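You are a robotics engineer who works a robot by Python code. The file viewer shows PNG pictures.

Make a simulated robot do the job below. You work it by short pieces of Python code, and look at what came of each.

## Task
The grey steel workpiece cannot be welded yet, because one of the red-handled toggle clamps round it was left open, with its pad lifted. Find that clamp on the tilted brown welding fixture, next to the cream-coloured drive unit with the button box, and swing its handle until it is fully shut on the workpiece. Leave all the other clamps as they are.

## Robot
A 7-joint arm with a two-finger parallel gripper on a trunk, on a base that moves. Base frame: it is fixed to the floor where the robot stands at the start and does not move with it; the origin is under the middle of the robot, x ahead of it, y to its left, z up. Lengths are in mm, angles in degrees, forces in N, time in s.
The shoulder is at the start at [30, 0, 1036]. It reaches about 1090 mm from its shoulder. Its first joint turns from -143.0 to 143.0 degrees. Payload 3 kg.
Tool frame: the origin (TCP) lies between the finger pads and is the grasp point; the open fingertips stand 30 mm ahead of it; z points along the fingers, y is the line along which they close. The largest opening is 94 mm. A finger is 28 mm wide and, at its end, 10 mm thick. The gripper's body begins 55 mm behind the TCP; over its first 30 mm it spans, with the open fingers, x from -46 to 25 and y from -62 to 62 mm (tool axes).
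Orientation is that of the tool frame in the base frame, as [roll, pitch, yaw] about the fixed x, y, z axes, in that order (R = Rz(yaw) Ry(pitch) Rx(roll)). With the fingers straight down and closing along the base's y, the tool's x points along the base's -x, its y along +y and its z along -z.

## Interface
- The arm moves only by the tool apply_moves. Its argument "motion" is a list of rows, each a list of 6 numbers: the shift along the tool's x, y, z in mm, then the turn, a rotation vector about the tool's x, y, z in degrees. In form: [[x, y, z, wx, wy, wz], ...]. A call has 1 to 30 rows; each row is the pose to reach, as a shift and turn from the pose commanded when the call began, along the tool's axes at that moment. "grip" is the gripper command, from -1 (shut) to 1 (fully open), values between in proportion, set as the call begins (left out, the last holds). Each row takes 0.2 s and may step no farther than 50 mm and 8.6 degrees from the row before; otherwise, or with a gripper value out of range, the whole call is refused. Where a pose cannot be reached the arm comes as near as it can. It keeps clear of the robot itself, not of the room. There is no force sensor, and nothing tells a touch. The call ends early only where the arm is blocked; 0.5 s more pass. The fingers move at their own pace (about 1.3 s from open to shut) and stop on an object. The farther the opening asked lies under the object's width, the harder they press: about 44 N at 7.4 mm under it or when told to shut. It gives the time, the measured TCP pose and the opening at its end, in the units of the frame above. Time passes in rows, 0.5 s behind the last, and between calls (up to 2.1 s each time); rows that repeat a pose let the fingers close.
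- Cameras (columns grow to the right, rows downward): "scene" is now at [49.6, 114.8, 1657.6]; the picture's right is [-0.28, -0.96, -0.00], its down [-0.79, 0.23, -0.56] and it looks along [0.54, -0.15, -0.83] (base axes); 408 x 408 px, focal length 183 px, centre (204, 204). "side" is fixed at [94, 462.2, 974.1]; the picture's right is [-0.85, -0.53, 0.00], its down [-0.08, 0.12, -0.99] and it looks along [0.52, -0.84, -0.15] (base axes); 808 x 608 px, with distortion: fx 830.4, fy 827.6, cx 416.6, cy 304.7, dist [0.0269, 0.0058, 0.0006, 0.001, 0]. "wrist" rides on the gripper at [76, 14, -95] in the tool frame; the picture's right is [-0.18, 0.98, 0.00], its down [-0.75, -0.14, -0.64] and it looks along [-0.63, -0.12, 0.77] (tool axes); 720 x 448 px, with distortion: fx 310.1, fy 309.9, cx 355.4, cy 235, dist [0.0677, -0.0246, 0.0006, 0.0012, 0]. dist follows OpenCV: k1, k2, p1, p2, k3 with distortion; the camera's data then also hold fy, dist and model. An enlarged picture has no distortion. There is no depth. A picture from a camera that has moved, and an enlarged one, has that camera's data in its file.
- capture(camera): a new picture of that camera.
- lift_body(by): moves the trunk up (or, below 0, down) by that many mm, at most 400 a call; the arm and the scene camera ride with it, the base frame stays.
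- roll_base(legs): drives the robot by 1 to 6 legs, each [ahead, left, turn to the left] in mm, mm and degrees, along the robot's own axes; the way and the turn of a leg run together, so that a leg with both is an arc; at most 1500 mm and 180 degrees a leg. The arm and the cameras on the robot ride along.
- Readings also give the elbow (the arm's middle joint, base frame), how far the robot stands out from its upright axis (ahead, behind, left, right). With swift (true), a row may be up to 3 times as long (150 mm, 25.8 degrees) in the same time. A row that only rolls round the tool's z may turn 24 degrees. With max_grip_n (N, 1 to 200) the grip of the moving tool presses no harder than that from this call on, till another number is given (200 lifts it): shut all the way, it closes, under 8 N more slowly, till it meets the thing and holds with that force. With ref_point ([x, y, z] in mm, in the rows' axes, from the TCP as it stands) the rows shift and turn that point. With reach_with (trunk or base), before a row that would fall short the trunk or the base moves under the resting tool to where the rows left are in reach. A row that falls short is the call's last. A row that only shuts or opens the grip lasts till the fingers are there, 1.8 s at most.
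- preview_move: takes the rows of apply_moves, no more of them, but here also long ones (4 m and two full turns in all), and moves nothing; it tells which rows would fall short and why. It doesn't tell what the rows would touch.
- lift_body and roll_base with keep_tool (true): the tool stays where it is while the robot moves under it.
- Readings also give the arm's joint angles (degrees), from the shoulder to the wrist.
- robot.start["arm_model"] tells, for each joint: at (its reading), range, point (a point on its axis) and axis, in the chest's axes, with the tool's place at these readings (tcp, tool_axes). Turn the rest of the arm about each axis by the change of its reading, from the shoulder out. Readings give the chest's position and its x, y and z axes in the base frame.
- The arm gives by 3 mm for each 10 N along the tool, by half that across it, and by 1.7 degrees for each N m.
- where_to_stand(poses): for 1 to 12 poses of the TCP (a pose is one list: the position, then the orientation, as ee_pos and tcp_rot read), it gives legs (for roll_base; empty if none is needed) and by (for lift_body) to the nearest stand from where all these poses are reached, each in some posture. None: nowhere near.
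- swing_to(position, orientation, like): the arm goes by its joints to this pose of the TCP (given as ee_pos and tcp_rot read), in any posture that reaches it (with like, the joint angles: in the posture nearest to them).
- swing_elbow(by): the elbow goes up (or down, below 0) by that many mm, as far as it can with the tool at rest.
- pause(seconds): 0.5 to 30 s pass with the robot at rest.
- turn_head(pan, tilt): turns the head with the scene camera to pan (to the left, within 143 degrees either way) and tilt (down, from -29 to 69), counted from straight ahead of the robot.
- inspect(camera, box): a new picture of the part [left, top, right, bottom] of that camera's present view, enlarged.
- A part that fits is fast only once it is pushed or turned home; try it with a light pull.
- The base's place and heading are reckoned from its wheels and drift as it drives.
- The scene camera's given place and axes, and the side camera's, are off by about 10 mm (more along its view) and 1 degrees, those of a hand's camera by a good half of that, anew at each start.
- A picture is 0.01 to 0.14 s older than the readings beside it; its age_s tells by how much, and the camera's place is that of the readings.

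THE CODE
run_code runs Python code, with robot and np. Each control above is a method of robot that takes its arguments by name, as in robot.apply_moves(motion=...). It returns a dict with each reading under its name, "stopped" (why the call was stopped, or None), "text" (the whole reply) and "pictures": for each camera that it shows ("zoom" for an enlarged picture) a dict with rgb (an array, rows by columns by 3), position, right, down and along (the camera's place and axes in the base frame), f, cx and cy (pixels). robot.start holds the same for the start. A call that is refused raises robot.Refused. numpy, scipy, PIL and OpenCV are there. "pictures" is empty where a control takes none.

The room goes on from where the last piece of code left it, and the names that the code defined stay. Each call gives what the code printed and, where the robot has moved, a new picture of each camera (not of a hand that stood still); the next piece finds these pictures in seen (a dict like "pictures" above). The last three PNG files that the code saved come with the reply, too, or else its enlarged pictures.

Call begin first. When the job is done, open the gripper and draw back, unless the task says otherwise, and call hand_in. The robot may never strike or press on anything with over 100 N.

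Request:
begin()

```text
The code runs in /workdir/runs/start0.
time_s: 0.0
ee_pos: [354.1, -371.0, 976.8]
tcp_rot: [180.0, -0.1, 180.0]
opening: 93.9
joint angles: [48.8, 13.1, 0.1, 25.7, -0.3, 12.6, -48.7]
elbow: [272.4, -275.7, 1406.3]
trunk travel left (down, up): [-128.0, 262.0]
robot x, y, heading: [-2.0, 0.5, 0.2]
stands out: [420.0, 296.0, 270.0, 437.0]
chest position: [2.0, -2.9, 1120.1]
chest axes: [[1.0, 0.0, -0.0017], [0.0, 1.0, 0.0019], [0.0017, -0.0019, 1.0]]
head pan, tilt: [-16.0, 55.6]
at 0 s; pictures: scene, wrist, side
```

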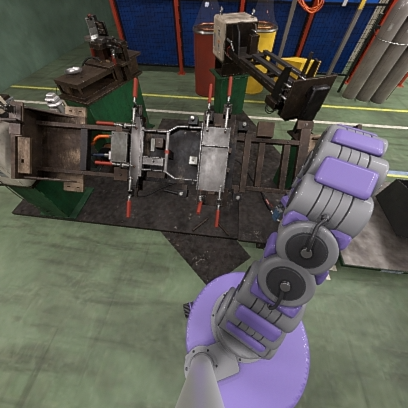

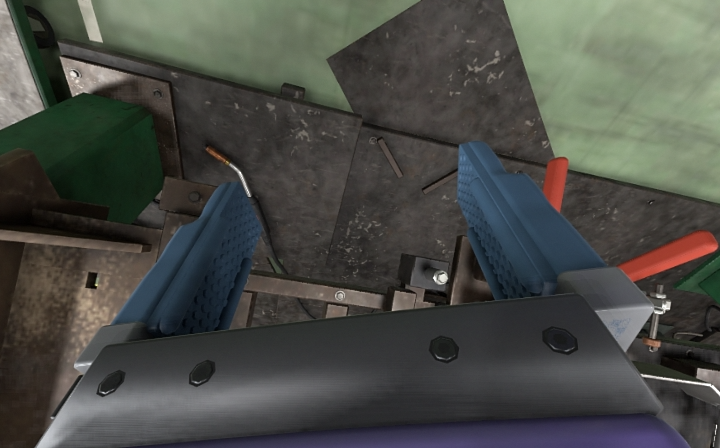

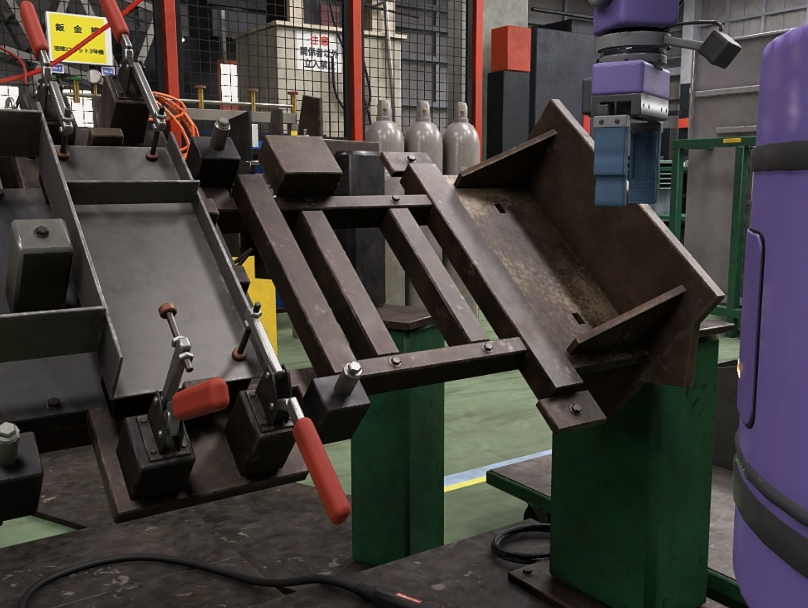

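```python
print(robot.start.keys())
print(robot.start['arm_model'])
for k,v in robot.start['pictures'].items():
    print(k,{a:b for a,b in v.items() if a!='rgb'})
r1=robot.inspect(camera='scene',box=[90,65,250,235])
r2=robot.inspect(camera='side',box=[100,280,380,540])
r3=robot.inspect(camera='scene',box=[170,165,240,235])
```

```text
dict_keys(['stopped', 'text', 'time_s', 'ee_pos', 'tcp_rot', 'opening', 'joint angles', 'elbow', 'trunk travel left (down, up)', 'robot x, y, heading', 'stands out', 'chest position', 'chest axes', 'head pan, tilt', 'pictures', 'arm_model'])
{'at': [48.76, 13.12, 0.14, 25.71, -0.35, 12.57, -48.66], 'range': [[-141.0, 141.0], [-24.0, 37.0], [-36.0, 36.0], [-17.0, 37.0], [-164.0, 164.0], [-39.0, 39.0], [-172.0, 172.0]], 'point': [[28.3, 2.0, -84.1], [58.0, -31.9, 128.6], [114.7, -96.9, 234.2], [268.3, -273.5, 284.9], [296.0, -305.0, 231.1], [350.1, -366.4, 55.0], [350.2, -366.6, -5.0]], 'axis': [[0.0017, -0.0019, -1.0], [2.2559, 1.9776, 0.0], [1.0213, -1.1651, -1.2647], [3.0161, 2.6273, 0.0154], [0.4062, -0.4616, -0.7886], [2.2526, 1.9813, 0.0003], [0.0027, -0.003, -1.0]], 'slides': [False, False, False, False, False, False, False], 'tcp': [350.6, -367.0, -140.0], 'tool_axes': [[-1.0, 0.0001, -0.0027], [0.0001, 1.0, -0.003], [0.0027, -0.003, -1.0]]}
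scene {'position': array([  49.6,  114.8, 1657.6]), 'right': array([-0.2758, -0.9612, -0.0014]), 'down': array([-0.7943,  0.2287, -0.5628]), 'along': array([ 0.5413, -0.1541, -0.8266]), 'f': 183.0, 'cx': 204.0, 'cy': 204.0, 'age_s': 0.043}
wrist {'position': array([ 278.4, -357.4, 1072.3]), 'right': array([1.827e-01, 9.832e-01, 9.000e-04]), 'down': array([ 0.7545, -0.1407,  0.641 ]), 'along': array([ 0.6304, -0.1164, -0.7675]), 'f': 310.1, 'cx': 355.4, 'cy': 235.0, 'fy': 309.9, 'dist': array([ 0.0677, -0.0246,  0.0006,  0.0012,  0.    ]), 'model': 'radial', 'age_s': 0.028}
side {'position': array([ 94. , 462.2, 974.1]), 'right': array([-0.8493, -0.5278,  0.    ]), 'down': array([-0.0768,  0.1236, -0.9894]), 'along': array([ 0.5222, -0.8403, -0.1455]), 'f': 830.4, 'cx': 416.6, 'cy': 304.7, 'fy': 827.6, 'dist': array([0.0269, 0.0058, 0.0006, 0.001 , 0.    ]), 'model': 'radial', 'age_s': 0.064}
at 0 s; pictures: 002_zoom.png, 003_zoom.png, 004_zoom.png
```

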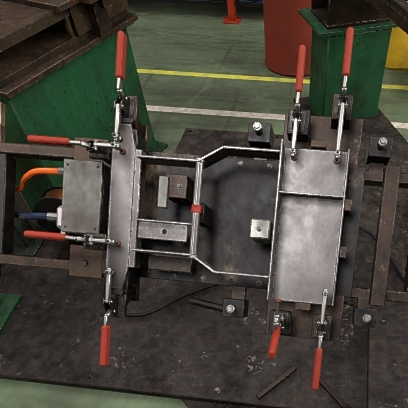

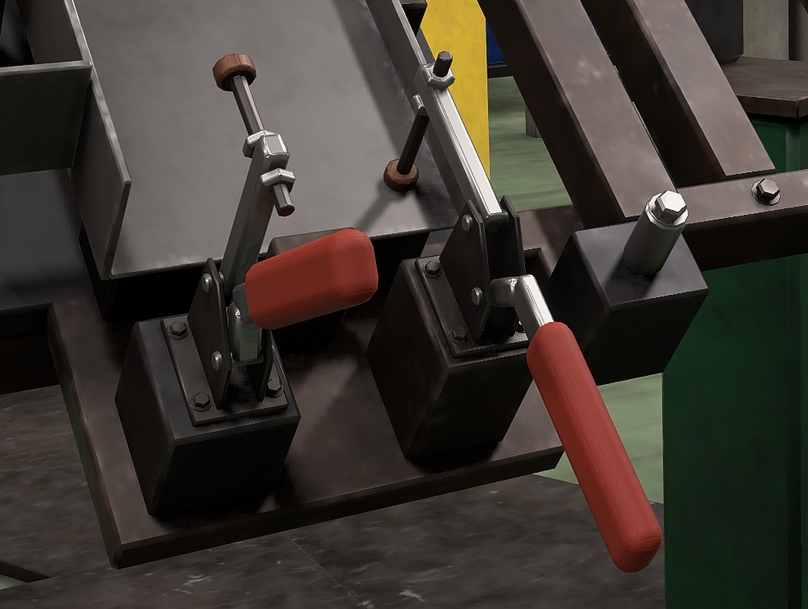

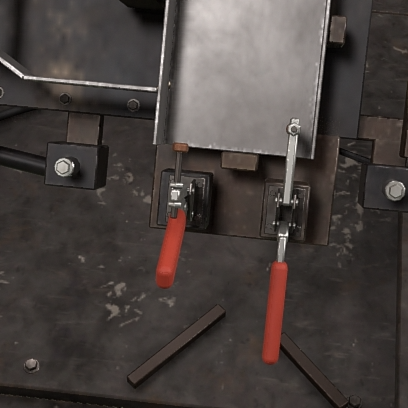

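```python
import cv2
from PIL import Image
from scipy.spatial.transform import Rotation as Rot
np.set_printoptions(precision=1,suppress=True)
def ray(p,u,v):
    if 'dist' in p:
        K=np.array([[p['f'],0,p['cx']],[0,p.get('fy',p['f']),p['cy']],[0,0,1]])
        x,y=cv2.undistortPoints(np.array([[[u,v]]],float),K,np.array(p['dist']))[0,0]
    else:
        x,y=(u-p['cx'])/p['f'],(v-p['cy'])/p.get('fy',p['f'])
    d=p['along']+x*p['right']+y*p['down']
    return np.array(p['position'],float),d/np.linalg.norm(d)
def proj(p,X):
    d=np.array(X,float)-p['position']
    c=np.array([d@p['right'],d@p['down'],d@p['along']])
    K=np.array([[p['f'],0,p['cx']],[0,p.get('fy',p['f']),p['cy']],[0,0,1]])
    o,_=cv2.projectPoints(c[None],np.zeros(3),np.zeros(3),K,np.array(p.get('dist',np.zeros(5)),float))
    return o[0,0]
def tri(*obs):
    A=np.zeros((3,3));b=np.zeros(3);rs=[ray(*o) for o in obs]
    for o,d in rs:
        M=np.eye(3)-np.outer(d,d);A+=M;b+=M@o
    X=np.linalg.solve(A,b)
    return X,np.array([np.linalg.norm(np.cross(X-o,d)) for o,d in rs])
Zs=r2['pictures']['zoom'];Zc=r3['pictures']['zoom']
for n,a,b in [('open tip',(355,265),(164,279)),('open grip base',(255,293),(177,218)),('open pad',(235,70),(180,147)),('open bolt end',(286,208),(174,212)),
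  ('shut tip',(638,560),(270,359)),('shut grip base',(548,330),(279,264)),('shut bolt top',(444,57),(295,123)),('pin',(668,207),(396,189))]:
    print(n,*tri((Zs,*a),(Zc,*b)))
a=robot.inspect(camera='scene',box=[90,110,150,170])
a=robot.inspect(camera='scene',box=[100,160,160,220])
a=robot.inspect(camera='scene',box=[180,70,250,140])
```

```text
open tip [558.8   4.3 810.2] [1.5 1.5]
open grip base [643.9 -29.8 779.9] [3.1 3.1]
open pad [665.6 -41.7 861.7] [1.3 1.3]
open bolt end [623.8 -24.4 816.8] [0.1 0.1]
shut tip [514.3 -91.8 681.6] [2.3 2.3]
shut grip base [ 578.  -118.2  754.1] [1.9 1.9]
shut bolt top [ 670.2 -160.3  851.9] [0.4 0.4]
pin [ 621.1 -258.3  772. ] [2.1 2.1]
at 0 s; pictures: 005_zoom.png, 006_zoom.png, 007_zoom.png
```

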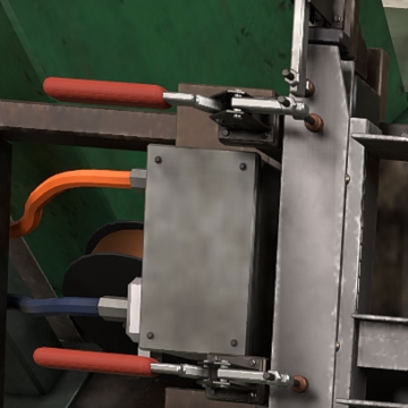

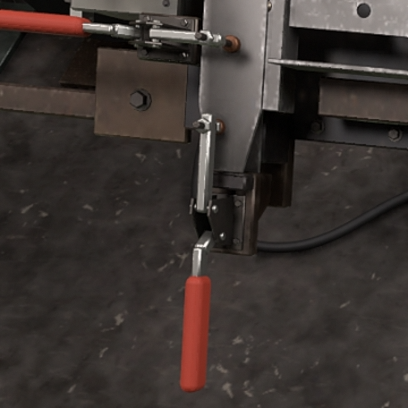

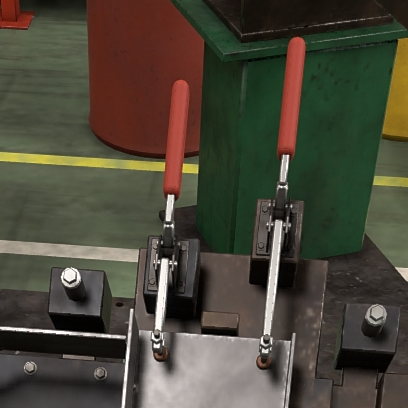

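```python
def Rof(rpy): return Rot.from_euler('xyz',rpy,degrees=True).as_matrix()
state={'r':robot.start}
def cur():
    r=state['r'];return np.array(r['ee_pos'],float),Rof(r['tcp_rot'])
def rows_for(poses,start=None,step=40,astep=7):
    p0,R0=start if start is not None else cur()
    rows=[];pp,Rp=p0,R0
    for p,R in poses:
        p=np.array(p,float)
        rv=Rot.from_matrix(Rp.T@R).as_rotvec()
        n=max(1,int(np.ceil(max(np.linalg.norm(p-pp)/step,np.degrees(np.linalg.norm(rv))/astep))))
        for i in range(1,n+1):
            pi=pp+(p-pp)*i/n;Ri=Rp@Rot.from_rotvec(rv*i/n).as_matrix()
            rows.append(list(map(float,np.r_[R0.T@(pi-p0),Rot.from_matrix(R0.T@Ri).as_rotvec(degrees=True)])))
        pp,Rp=p,R
    return rows
az=np.radians(-22.5)
U=np.array([np.cos(az),np.sin(az),0]);L=np.array([-np.sin(az),np.cos(az),0]);Z=np.array([0,0,1.])
def Rtool(t):
    t=np.radians(t);z=-Z*np.cos(t)+U*np.sin(t);y=L;x=np.cross(y,z);return np.c_[x,y,z]
rows=rows_for([([470,20,960],Rtool(0))])
print(robot.preview_move(motion=rows)['text'])
za=robot.inspect(camera='side',box=[115,360,249,490])['pictures']['zoom']
zb=robot.inspect(camera='side',box=[220,340,354,470])['pictures']['zoom']
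```

```text
every row is in reach
at 0 s; pictures: scene, wrist, side, 009_zoom.png, 010_zoom.png
```

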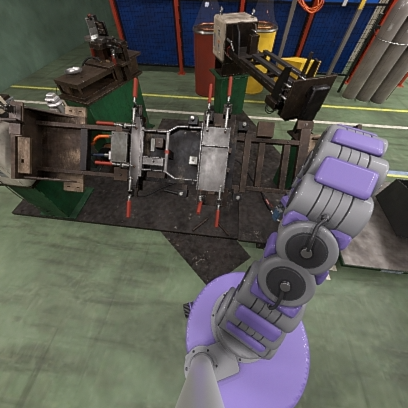

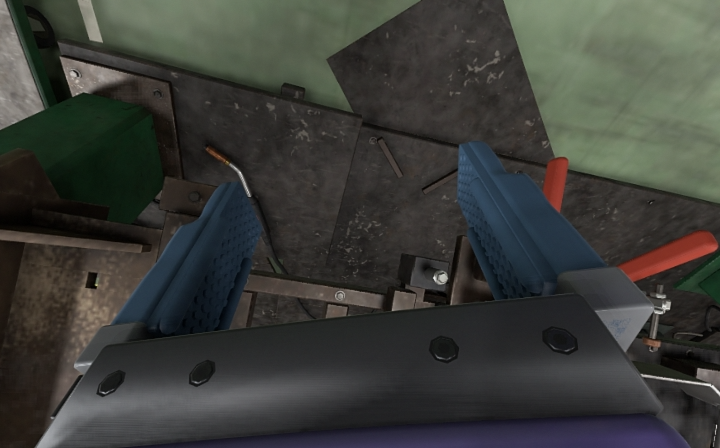

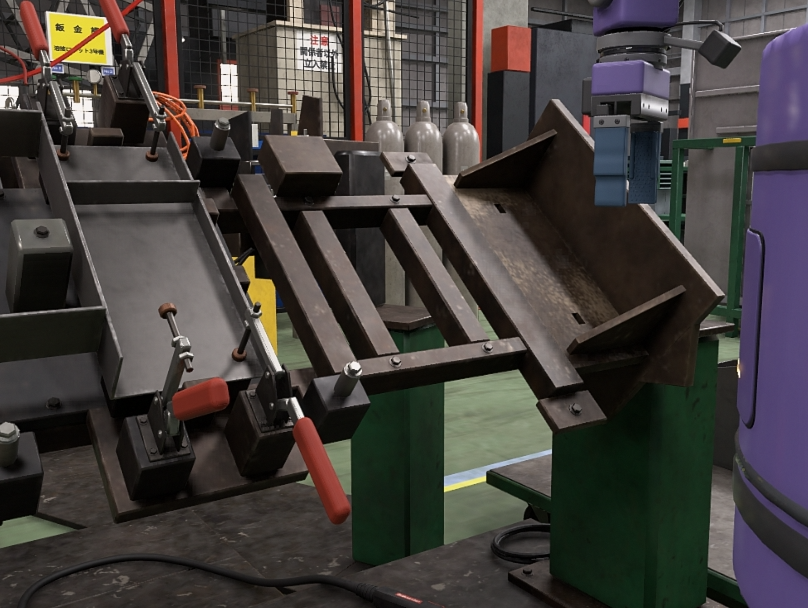

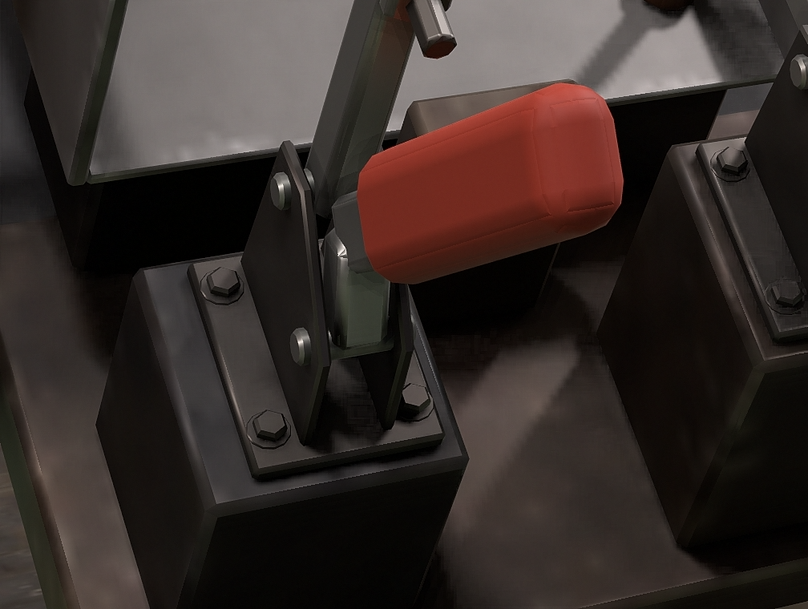

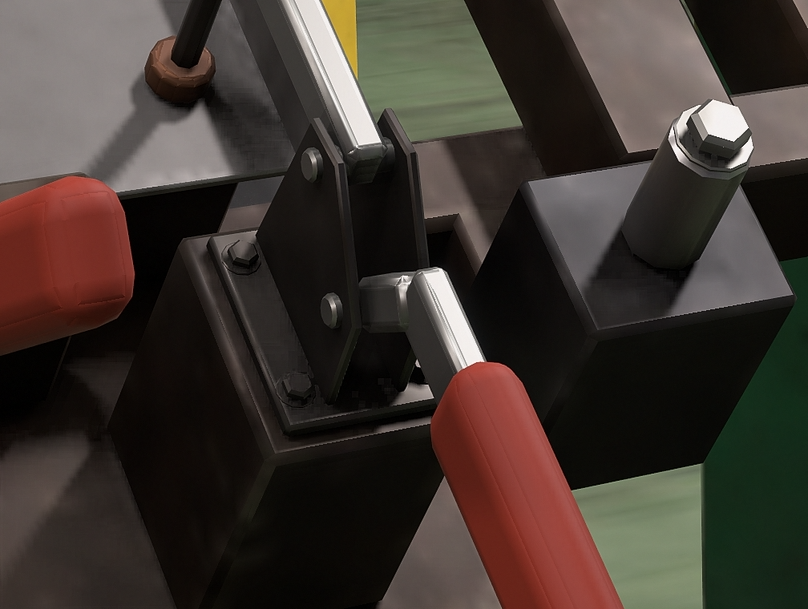

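```python
def go(poses,step=40,astep=7,hold=0,**kw):
    rows=rows_for(poses,step=step,astep=astep)
    rows+= [rows[-1]]*hold
    r=robot.apply_moves(motion=rows,**kw);state['r']=r
    print('stopped',r['stopped'],'pos',r['ee_pos'],'rot',r['tcp_rot'],'open',r['opening'],'joints',r['joint angles'],'err',np.array(r['ee_pos'])-poses[-1][0])
    return r
r=go([([500,-60,960],Rtool(0))])
print(r['text'])
W1=r['pictures']['wrist']
```

```text
stopped None pos [499.3, -57.7, 963.0] rot [-179.8, 0.0, 157.6] open 93.9 joints [13.9, 12.7, -10.5, 26.9, 28.6, 11.9, -2.1] err [-0.7  2.3  3. ]
time_s: 2.3
ee_pos: [499.3, -57.7, 963.0]
tcp_rot: [-179.8, 0.0, 157.6]
opening: 93.9
joint angles: [13.9, 12.7, -10.5, 26.9, 28.6, 11.9, -2.1]
elbow: [388.3, -10.5, 1391.8]
joints allow a turn about the tool's z of: [190.0, -220.0]
trunk travel left (down, up): [-128.0, 262.0]
robot x, y, heading: [-1.8, 0.6, 0.2]
stands out: [563.0, 297.0, 271.0, 267.0]
chest position: [3.0, 1.8, 1120.2]
chest axes: [[1.0, -0.0001, -0.0022], [0.0001, 1.0, -0.0014], [0.0022, 0.0014, 1.0]]
head pan, tilt: [-16.0, 55.6]
Traceback (most recent call last):
  File "code4", line 9, in <module>
    W1=r['pictures']['wrist']
       ~~~~~~~~~~~~~^^^^^^^^^
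KeyError: 'wrist'
at 2 s; pictures: scene, wrist, side
```

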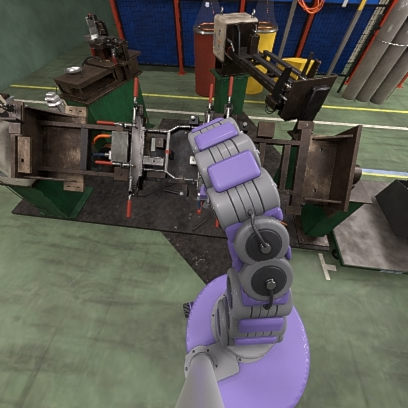

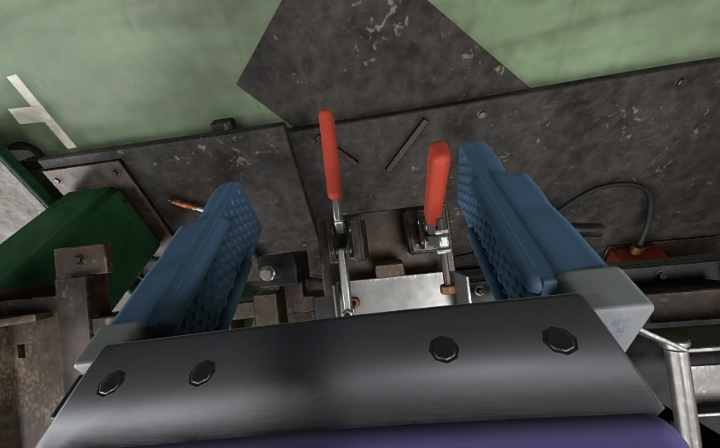

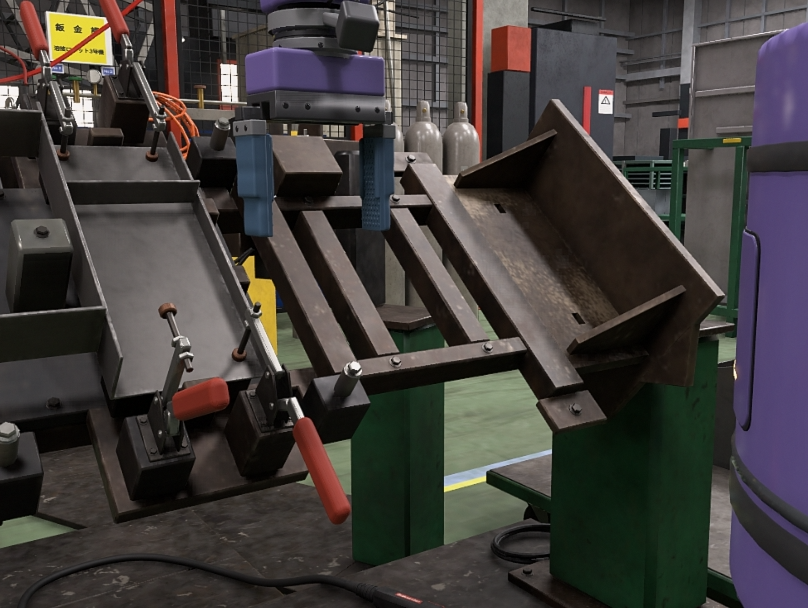

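```python
W1=robot.inspect(camera='wrist',box=[230,95,568,305])['pictures']['zoom']
print({a:b for a,b in W1.items() if a!='rgb'})
# second view: from the left, camera turned to look across the clamp
R2=Rot.from_euler('z',-50,degrees=True).as_matrix()@Rtool(0)
rows=rows_for([([570,75,930],R2)])
print(robot.preview_move(motion=rows)['text'])
r=go([([570,75,930],R2)],hold=2)
```

```text
{'position': array([ 434.2,  -15.7, 1057.2]), 'right': array([ 0.5,  0.8, -0. ]), 'down': array([ 0.6, -0.4,  0.6]), 'along': array([ 0.5, -0.4, -0.8]), 'f': 671.0, 'cx': 270.5, 'cy': 299.1, 'age_s': 0.039}
every row is in reach
stopped None pos [570.0, 73.4, 928.7] rot [179.9, -0.3, 107.6] open 93.9 joints [16.0, 16.0, -24.1, 20.0, 41.8, 16.3, 65.7] err [ 0.  -1.6 -1.3]
at 5 s; pictures: scene, wrist, side, 014_zoom.png
```

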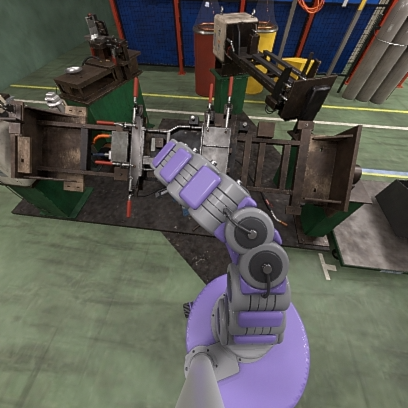

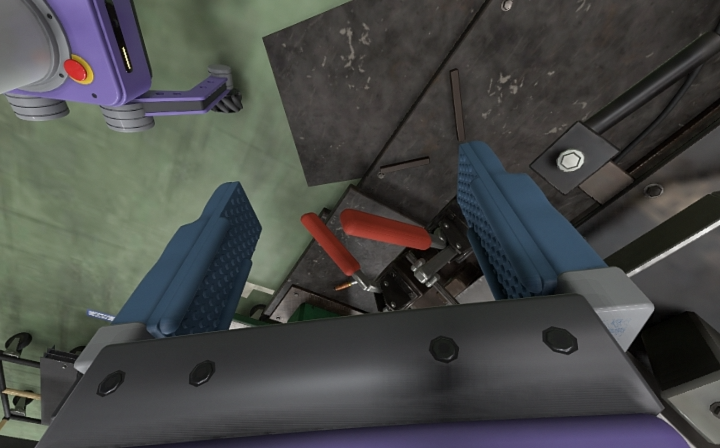

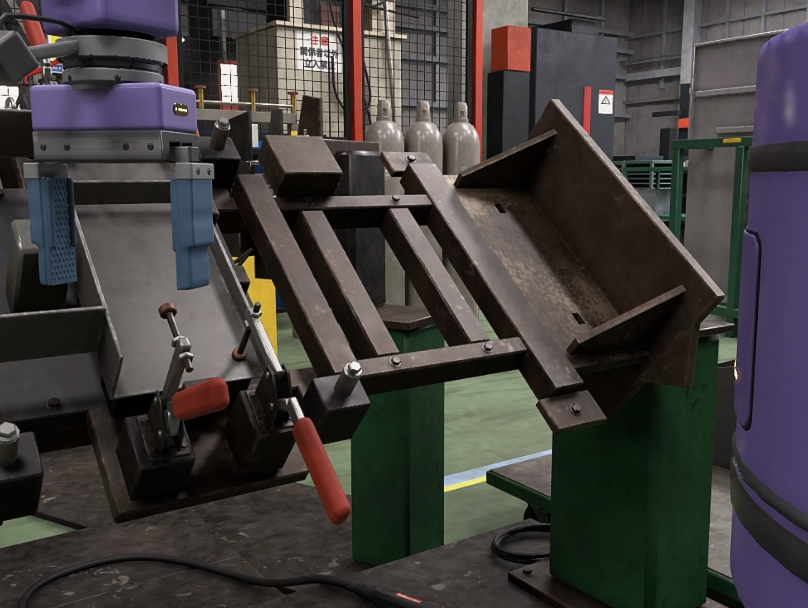

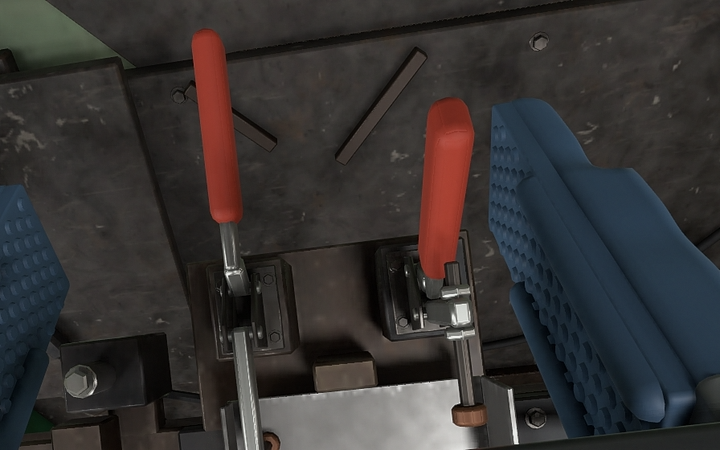

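```python
W2=robot.inspect(camera='wrist',box=[290,190,490,315])['pictures']['zoom']
```

```text
at 5 s; pictures: 018_zoom.png
```

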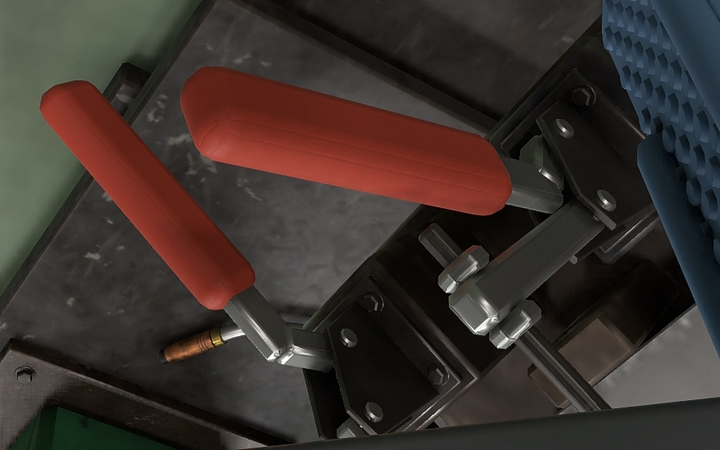

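```python
def f(X): return np.array([X@U,X@L,X[2]])
P={}
for n,obs in {
 'o_hpin':[(W2,565,128),(za,297,347)],
 'o_apin':[(W2,606,200),(za,278,191)],
 'o_bolt1':[(W2,583,96),(za,269,425)],
 's_hpin':[(W2,348,337),(zb,329,311)],
 's_apin':[(W2,373,411),(zb,310,165)],
 's_bolt1':[(W2,371,302),(zb,296,386)],
 's_bolt2':[(W2,437,376),(zb,241,254)],
 'o_tip_w':[(W2,192,108),(W1,451,117)],
 'o_tip_ws':[(W2,192,108),(za,585,148)],
 'o_tip_1s':[(W1,451,117),(za,585,148)],
 'o_base_w':[(W2,503,181),(W1,435,268)],
 'o_boltend_w':[(W2,427,233),(W1,452,264)],
 'o_boltend_s':[(W2,427,233),(za,440,47)],
 's_tip_w':[(W2,58,94),(W1,205,34)],
 's_tip_s':[(W2,58,94),(Zs,640,562)],
 's_base_w':[(W2,233,293),(W1,228,218)],
 's_base_s':[(W2,233,293),(zb,472,385)],
 }.items():
    X,e=tri(*obs);P[n]=X;print(n,X,f(X),e)
```

```text
o_hpin [693.3 -52.6 742.1] [660.6 216.7 742.1] [3.9 3.9]
o_apin [699.5 -55.  773. ] [667.3 216.9 773. ] [3.9 3.9]
o_bolt1 [703.5 -52.7 723.8] [670.1 220.5 723.8] [3.4 3.4]
s_hpin [ 638.6 -144.4  755.6] [645.2 111.  755.6] [3. 3.]
s_apin [ 644.9 -146.4  786.2] [651.9 111.6 786.2] [2.8 2.8]
s_bolt1 [ 648.7 -144.6  737.4] [654.6 114.6 737.4] [2.9 2.9]
s_bolt2 [ 672.8 -154.8  761.2] [680.8 114.5 761.2] [3.2 3.2]
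o_tip_w [570.8 -19.1 802.1] [534.7 200.8 802.1] [1.1 1.1]
o_tip_ws [570.9 -10.6 808.5] [531.6 208.7 808.5] [2.5 2.5]
o_tip_1s [575.  -17.1 803.6] [537.8 204.2 803.6] [4.3 4.3]
o_base_w [669.  -62.6 764.6] [642.  198.2 764.6] [0.2 0.2]
o_boltend_w [636.1 -47.9 807.8] [606.1 199.2 807.8] [0.4 0.4]
o_boltend_s [634.9 -38.6 813.6] [601.3 207.3 813.6] [3.3 3.3]
s_tip_w [ 522.4 -119.8  665.9] [528.5  89.2 665.9] [0.3 0.3]
s_tip_s [ 525.6 -109.1  675.2] [527.4 100.3 675.2] [3.6 3.6]
s_base_w [ 596.3 -151.5  735.4] [608.9  88.2 735.4] [0.2 0.2]
s_base_s [ 595.7 -137.9  746.8] [603.1 100.6 746.8] [1.6 1.6]
at 5 s; pictures: none, as the robot has not moved
```

```python
def B(u,l,z): return u*U+l*L+z*Z
S2=seen['side'];pose2=cur()
r=go([(B(530,200,930),Rtool(0)),(B(530,200,880),Rtool(0))],hold=3,grip=-1)
print(f(cur()[0]))
W3=robot.inspect(camera='wrist',box=[260,110,500,260])['pictures']['zoom']
S3=robot.inspect(camera='side',box=[120,280,320,430])['pictures']['zoom']
pose3=cur()
print(proj(S3,pose3[0]+30*pose3[1][:,2]),proj(W3,pose3[0]+30*pose3[1][:,2]))
```

```text
stopped None pos [567.0, -17.8, 880.8] rot [-180.0, 0.2, 157.3] open 0.2 joints [20.9, 18.1, -20.3, 21.3, 36.8, 13.1, 6.7] err [0.8 0.2 0.8]
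[530.7 200.5 880.8]
[451.7 232.9] [299.6 234.7]
at 9 s; pictures: scene, wrist, side, 020_zoom.png, 021_zoom.png
```

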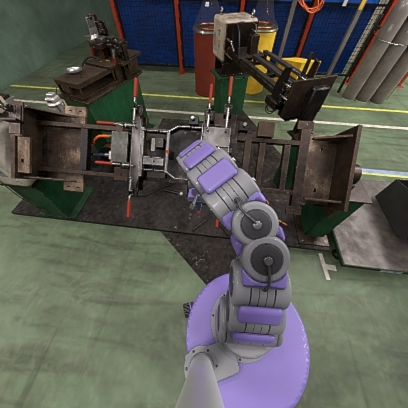

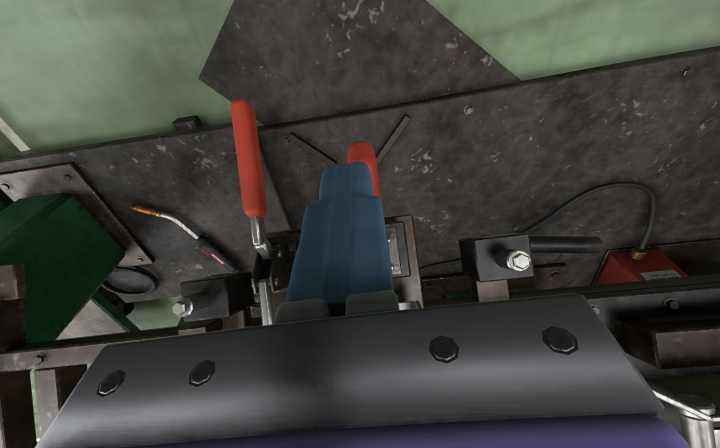

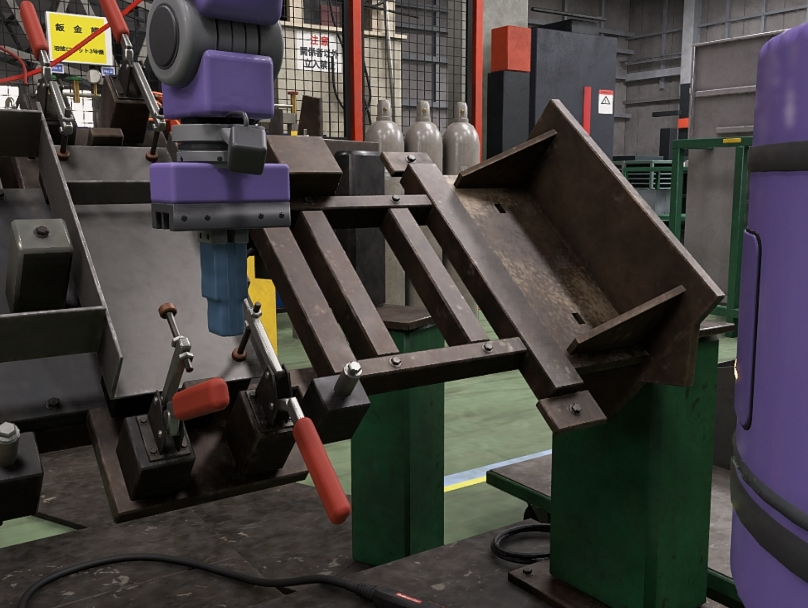

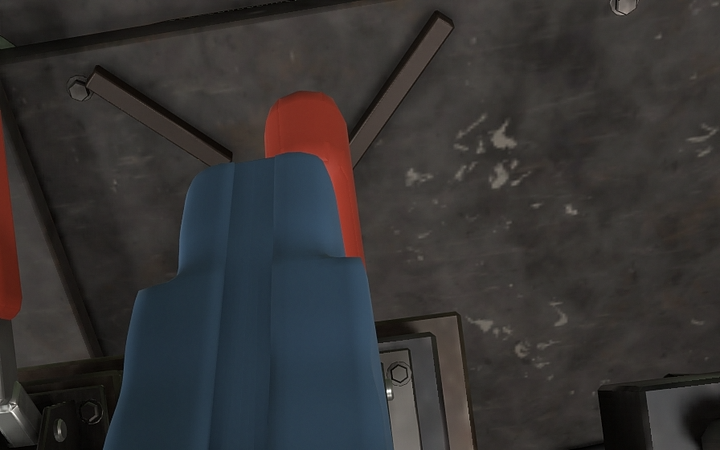

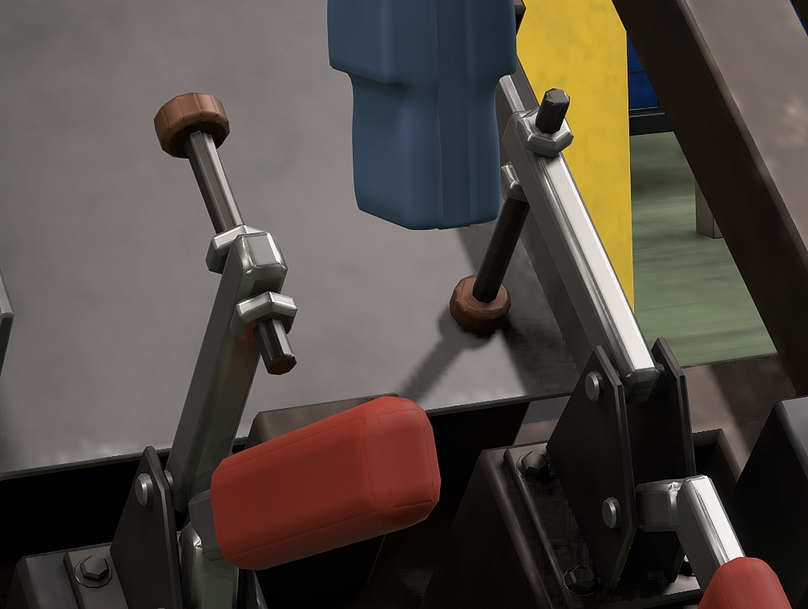

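```python
from scipy.optimize import least_squares
pose1=(np.array([499.3,-57.7,963.0]),Rof([-179.8,0,157.6]))
tp={id(W1):pose1,id(W2):pose2,id(W3):pose3}
def adj(p,x):
    q=dict(p)
    if id(p) in tp:
        R=tp[id(p)][1];dp=R@x[0:3];dR=Rot.from_rotvec(R@np.radians(x[3:6])).as_matrix()
    else:
        dp=x[6:9];dR=Rot.from_rotvec(np.radians(x[9:12])).as_matrix()
    q['position']=p['position']+dp
    for k in('right','down','along'):q[k]=dR@p[k]
    return q
feats={
 'o_hpin':[(W2,565,128),(za,297,347)],
 'o_apin':[(W2,606,200),(za,278,191)],
 'o_bolt1':[(W2,583,96),(za,269,425),(W3,399,372)],
 's_hpin':[(W2,348,337),(zb,329,311),(W3,61,430)],
 's_apin':[(W2,373,411),(zb,310,165)],
 's_bolt1':[(W2,371,302),(zb,296,386),(W3,91,411),(W1,268,279)],
 's_bolt2':[(W2,437,376),(zb,241,254),(W1,275,337)],
 'o_tip':[(W2,192,108),(W1,451,117),(za,590,150),(W3,305,112)],
 'o_base':[(W2,503,181),(W1,435,268)],
 'o_boltend':[(W2,427,233),(W1,452,264),(za,440,47)],
 's_tip':[(W2,58,94),(W1,205,34),(Zs,640,562)],
 's_base':[(W2,233,293),(W1,228,218)],
 'pin':[(W1,78,381),(zb,721,125)],
 'floorbolt':[(W1,178,95),(W3,78,88)],
}
names=list(feats)
X0=np.concatenate([tri(*feats[n])[0] for n in names])
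def res(v):
    x=v[:12];xf=v[12];Xs=v[13:].reshape(-1,3);o=[]
    for n,X in zip(names,Xs):
        s=1.0 if ('tip' in n or 'base' in n) else 0.4
        for p,u_,v_ in feats[n]:
            q=adj(p,x);d=np.linalg.norm(X-q['position'])
            o+=list((proj(q,X)-[u_,v_])*d/p['f']/s/1.5)
    Xf=pose3[0]+pose3[1]@[xf,0,29.5]
    for p,uv in((W3,(252,158)),(S3,(455,227))):
        q=adj(p,x);d=np.linalg.norm(Xf-q['position']);o+=list((proj(q,Xf)-uv)*d/p['f']/0.6)
    o+=list(x[:3]/4)+list(x[3:6]/0.5)+list(x[6:9]/8)+list(x[9:12]/0.8)+[(xf-12)/1.5]
    return np.array(o)
sol=least_squares(res,np.r_[np.zeros(12),12,X0])
xc=sol.x[:12];print(xc,sol.x[12],sol.cost,np.abs(sol.fun).max())
for n,X in zip(names,sol.x[13:].reshape(-1,3)):P[n]=X;print(n,f(X))
```

```text
[-0.2  4.2  2.8  0.1 -0.2  0.4  4.3  5.3  0.7  0.   0.4 -1. ] 14.627412383884792 13.77995695885942 1.7516082559231947
o_hpin [667.6 209.7 734.1]
o_apin [675.  209.6 765.1]
o_bolt1 [676.7 213.7 715.8]
s_hpin [652.7 100.5 746.7]
s_apin [660.3 100.4 777.5]
s_bolt1 [662.5 104.  727.8]
s_bolt2 [690.  102.8 751.5]
o_tip [534.8 203.6 802. ]
o_base [642.6 199.8 764.8]
o_boltend [607.2 201.  806.8]
s_tip [529.4  92.6 666.9]
s_base [609.   90.7 736.1]
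pin [692.8 -25.3 763.6]
floorbolt [815.9 -80.3  22. ]
at 9 s; pictures: none, as the robot has not moved
```

```python
H=B(667.3,199.5,734)
az=np.radians(-24.2)
U=np.array([np.cos(az),np.sin(az),0]);L=np.array([-np.sin(az),np.cos(az),0])
print(f(H),[f(P[k]-H) for k in('o_tip','o_base','s_tip','s_base','s_hpin')])
def arc(a,lift=0,s=131):
    t=np.interp(a,[-41,19],[36,0])
    ar=np.radians(a);e=-U*np.cos(ar)+Z*np.sin(ar);n=U*np.sin(ar)+Z*np.cos(ar)
    R=Rtool(t);c=H+s*e+(31.5+lift)*n
    return c-R@np.array([12.5,0,30]),R
path=[arc(19,10)]+[arc(a) for a in np.arange(19,-48,-6)]
for p,R in path:print(f(p))
print(robot.preview_move(motion=rows_for(path))['text'])
cmd={'p':cur()}
def go2(poses,step=40,astep=7,hold=0,**kw):
    rows=rows_for(poses,start=cmd['p'],step=step,astep=astep);rows+=[rows[-1]]*hold
    r=robot.apply_moves(motion=rows,**kw);state['r']=r;cmd['p']=poses[-1]
    print('stopped',r['stopped'],'pos',f(np.array(r['ee_pos'])),'rot',r['tcp_rot'],'joints',r['joint angles'],'err(tool)',poses[-1][1].T@(np.array(r['ee_pos'])-poses[-1][0]))
    return r
r=go2([arc(19,8)],step=12,hold=2)
a=robot.inspect(camera='wrist',box=[260,90,500,240])
a=robot.inspect(camera='side',box=[120,290,320,440])
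```

```text
[661.1 219.2 734. ] [array([-132.5,    0.2,   68. ]), array([-24.7,  -0.4,  30.8]), array([-134.6, -110.9,  -67.1]), array([ -55. , -110.5,    2.1]), array([-11.6, -99.4,  12.7])]
[563.2 219.2 845.9]
[560.  219.2 836.4]
[551.1 219.2 824.9]
[543.5 219.2 812.6]
[537.3 219.2 799.6]
[532.5 219.2 786.1]
[529.1 219.2 772.3]
[527.2 219.2 758.3]
[526.7 219.2 744.3]
[527.7 219.2 730.4]
[530.2 219.2 716.7]
[534.  219.2 703.4]
[541.2 219.2 691.3]
every row is in reach
stopped None pos [562.2 218.6 843.2] rot [-179.9, 0.0, 155.9] joints [28.1, 21.6, -22.1, 17.0, 25.5, 14.5, 18.4] err(tool) [ 0.4 -0.6  0.8]
at 10 s; pictures: scene, wrist, side, 025_zoom.png, 026_zoom.png
```

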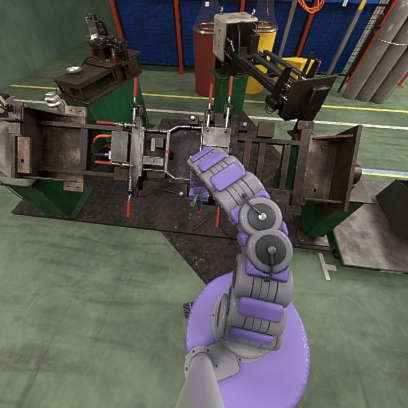

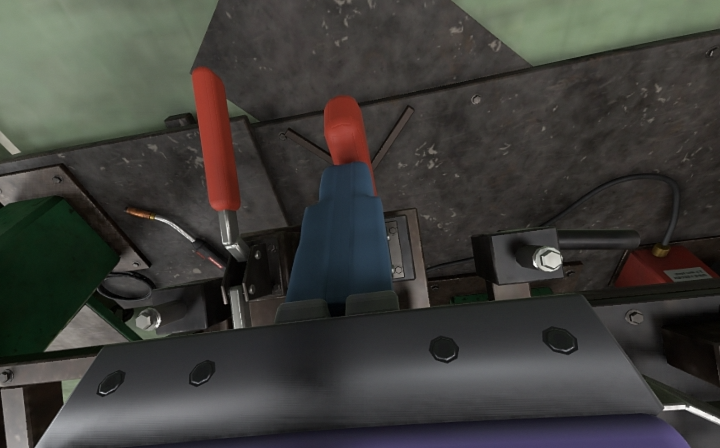

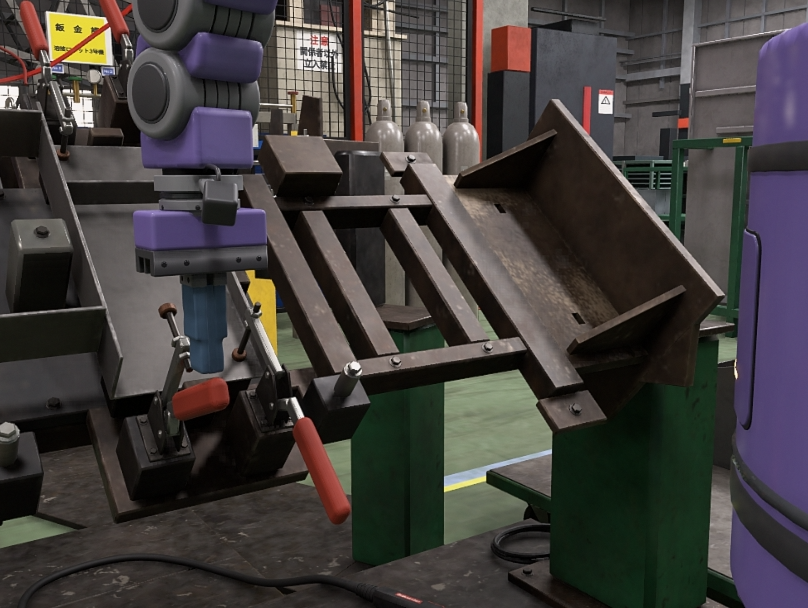

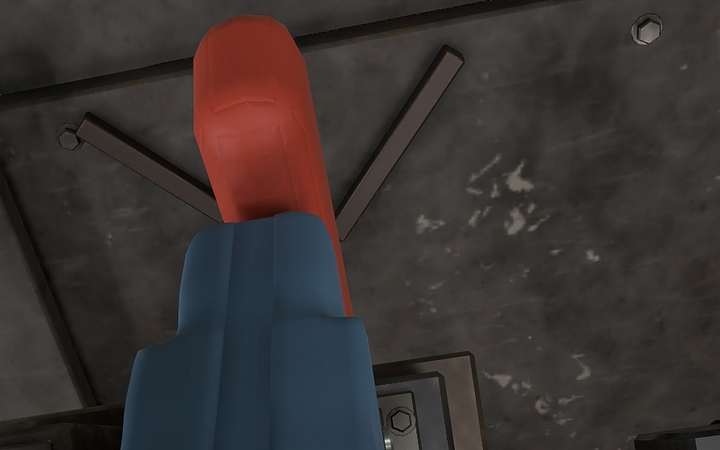

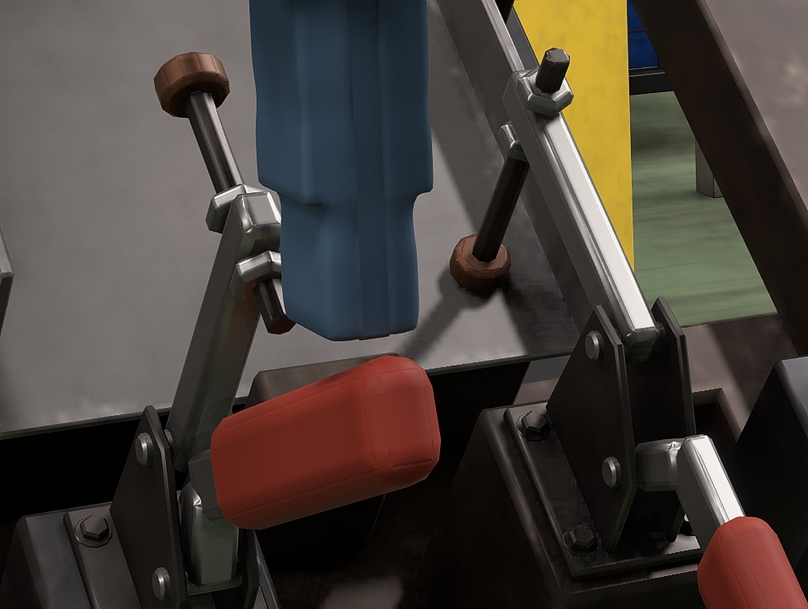

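```python
r=go2([arc(19,3)]+[arc(a) for a in np.arange(19,-12,-2.5)],step=12,hold=1)
a=robot.inspect(camera='side',box=[110,290,390,500])
```

```text
stopped None pos [528.9 220.4 773. ] rot [-179.8, 18.0, 155.8] joints [5.8, 22.4, -10.1, 25.3, 39.8, -1.8, -2.2] err(tool) [-0.1  1.2 -0.7]
at 14 s; pictures: scene, wrist, side, 029_zoom.png
```

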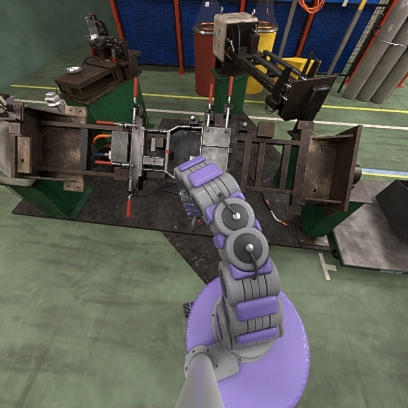

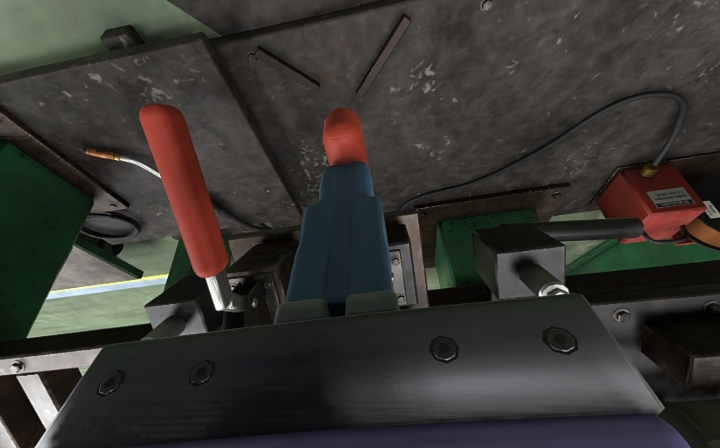

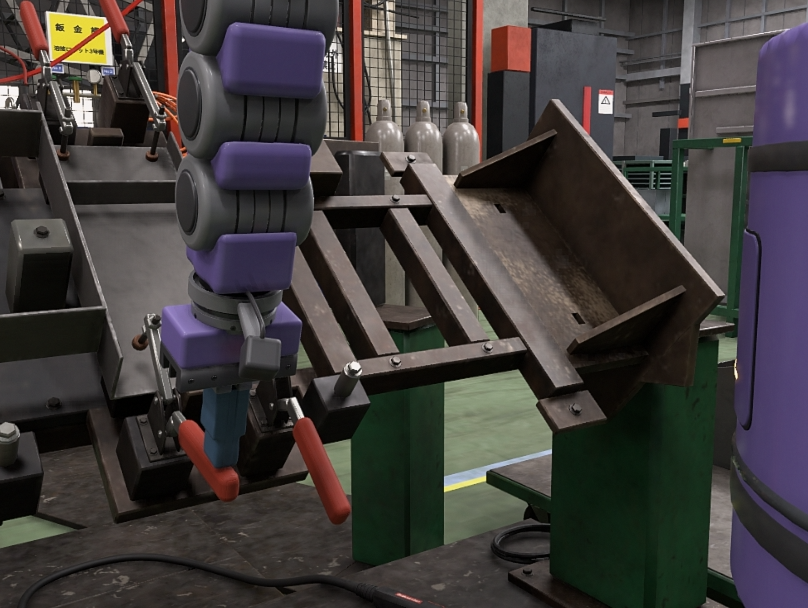

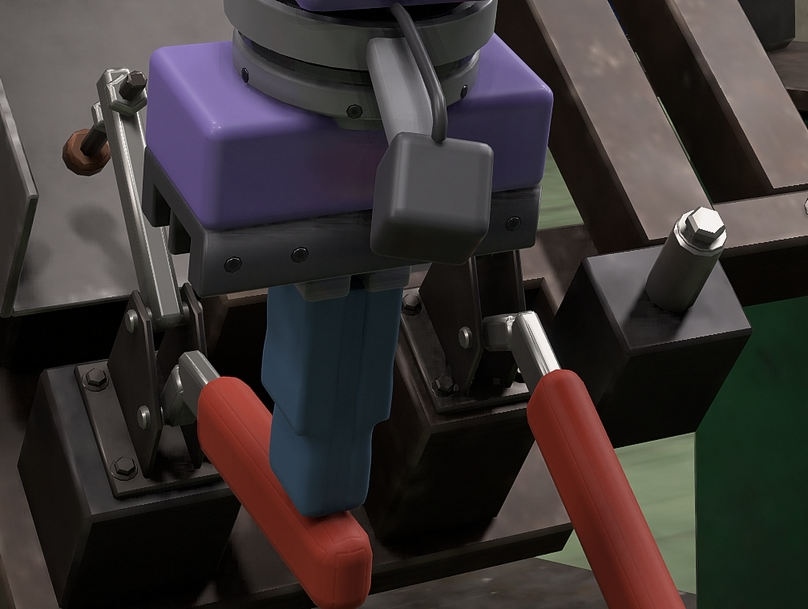

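```python
r=go2([arc(a) for a in np.arange(-13,-30,-2)],step=12,hold=1)
r=go2([arc(a) for a in np.arange(-30.5,-37,-1.5)],step=12,hold=1)
a=robot.inspect(camera='side',box=[100,320,400,560])
```

```text
stopped None pos [527.3 218.  731.2] rot [-179.8, 28.6, 156.0] joints [-3.1, 24.8, -2.3, 26.7, 28.7, -9.8, 3.4] err(tool) [ 0.  -1.2 -1. ]
stopped None pos [530.6 218.9 713.2] rot [-179.8, 33.2, 155.9] joints [-4.2, 26.2, -2.1, 26.6, 28.1, -12.4, 5.4] err(tool) [ 0.4 -0.3 -0.1]
at 18 s; pictures: scene, wrist, side, 033_zoom.png
```

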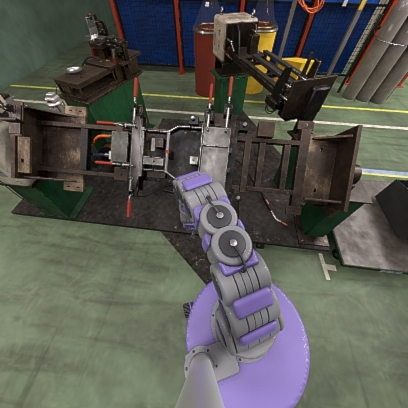

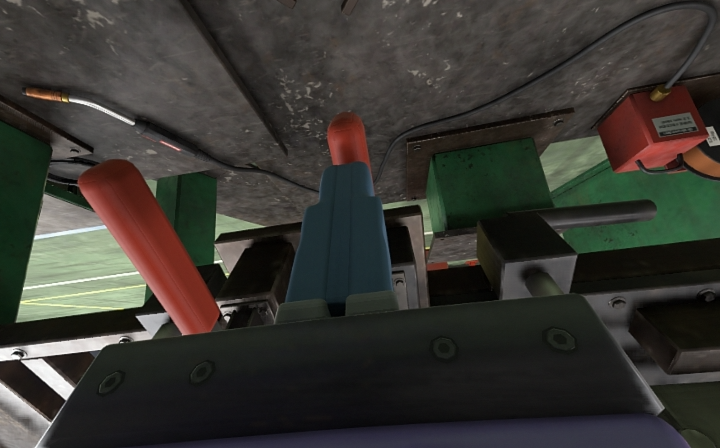

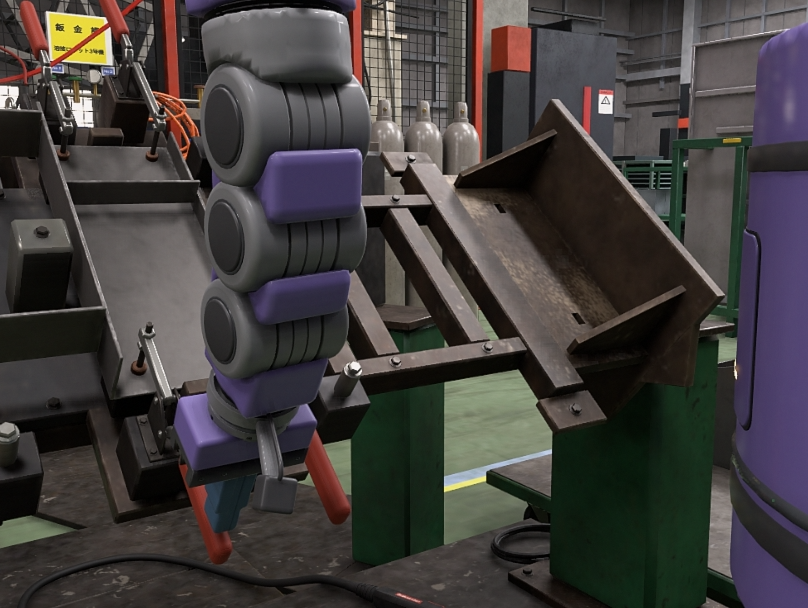

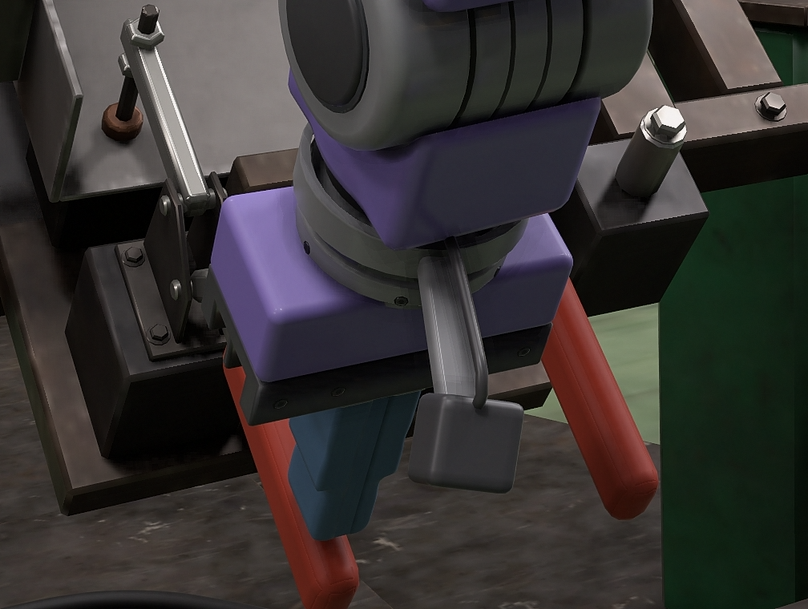

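```python
def tip_angle():
    z=robot.inspect(camera='side',box=[150,485,300,598])['pictures']['zoom']
    im=z['rgb'].astype(int);m=(im[...,0]>70)&(im[...,0]>1.9*im[...,1])&(im[...,0]>1.9*im[...,2])
    n,lab,st,_=cv2.connectedComponentsWithStats(m.astype(np.uint8));k=1+np.argmax(st[1:,4]);ys,xs=np.nonzero(lab==k)
    yb=ys.max();return yb,xs[ys>yb-4].mean(),z
yb,xb,z=tip_angle();q=adj(z,xc);print(yb,xb)
for a in(-35,-38,-41,-44,-47):
    ar=np.radians(a);e=-U*np.cos(ar)+Z*np.sin(ar);n=U*np.sin(ar)+Z*np.cos(ar)
    print(a,proj(q,H+146*e+21*n),proj(q,H+146*e+13*n))
for a in(-38.5,-40.5,-42.5,-44.5):
    r=go2([arc(a+1),arc(a)],hold=1)
    err=arc(a)[1].T@(np.array(r['ee_pos'])-arc(a)[0])
    print(a,tip_angle()[:2])
    if err[2]<-5:break
```

```text
418 339.2
-35 [404.9 340.6] [394.8 369.5]
-38 [397.1 373.2] [386.2 399.4]
-41 [388.5 403.3] [377.  426.8]
-44 [379.2 431. ] [367.  451.7]
-47 [369.1 456.1] [356.3 474.1]
stopped None pos [530.  218.7 709.3] rot [-180.0, 34.2, 155.9] joints [-4.4, 26.5, -2.1, 26.5, 27.9, -13.0, 5.8] err(tool) [ 1.6 -0.5 -1.6]
-38.5 (np.int64(418), np.float64(339.8333333333333))
stopped None pos [529.  217.5 706.8] rot [-180.0, 36.2, 156.0] joints [-4.9, 26.8, -2.1, 26.6, 28.0, -14.0, 6.6] err(tool) [ 2.4 -1.7 -4.5]
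-40.5 (np.int64(419), np.float64(339.5))
stopped None pos [529.  217.5 706.6] rot [-179.8, 36.5, 156.0] joints [-4.9, 26.9, -2.1, 26.5, 28.2, -14.0, 6.4] err(tool) [ 1.7 -1.7 -9. ]
-42.5 (np.int64(419), np.float64(339.45454545454544))
at 20 s; pictures: scene, wrist, side, 037_zoom.png, 039_zoom.png, 041_zoom.png
```

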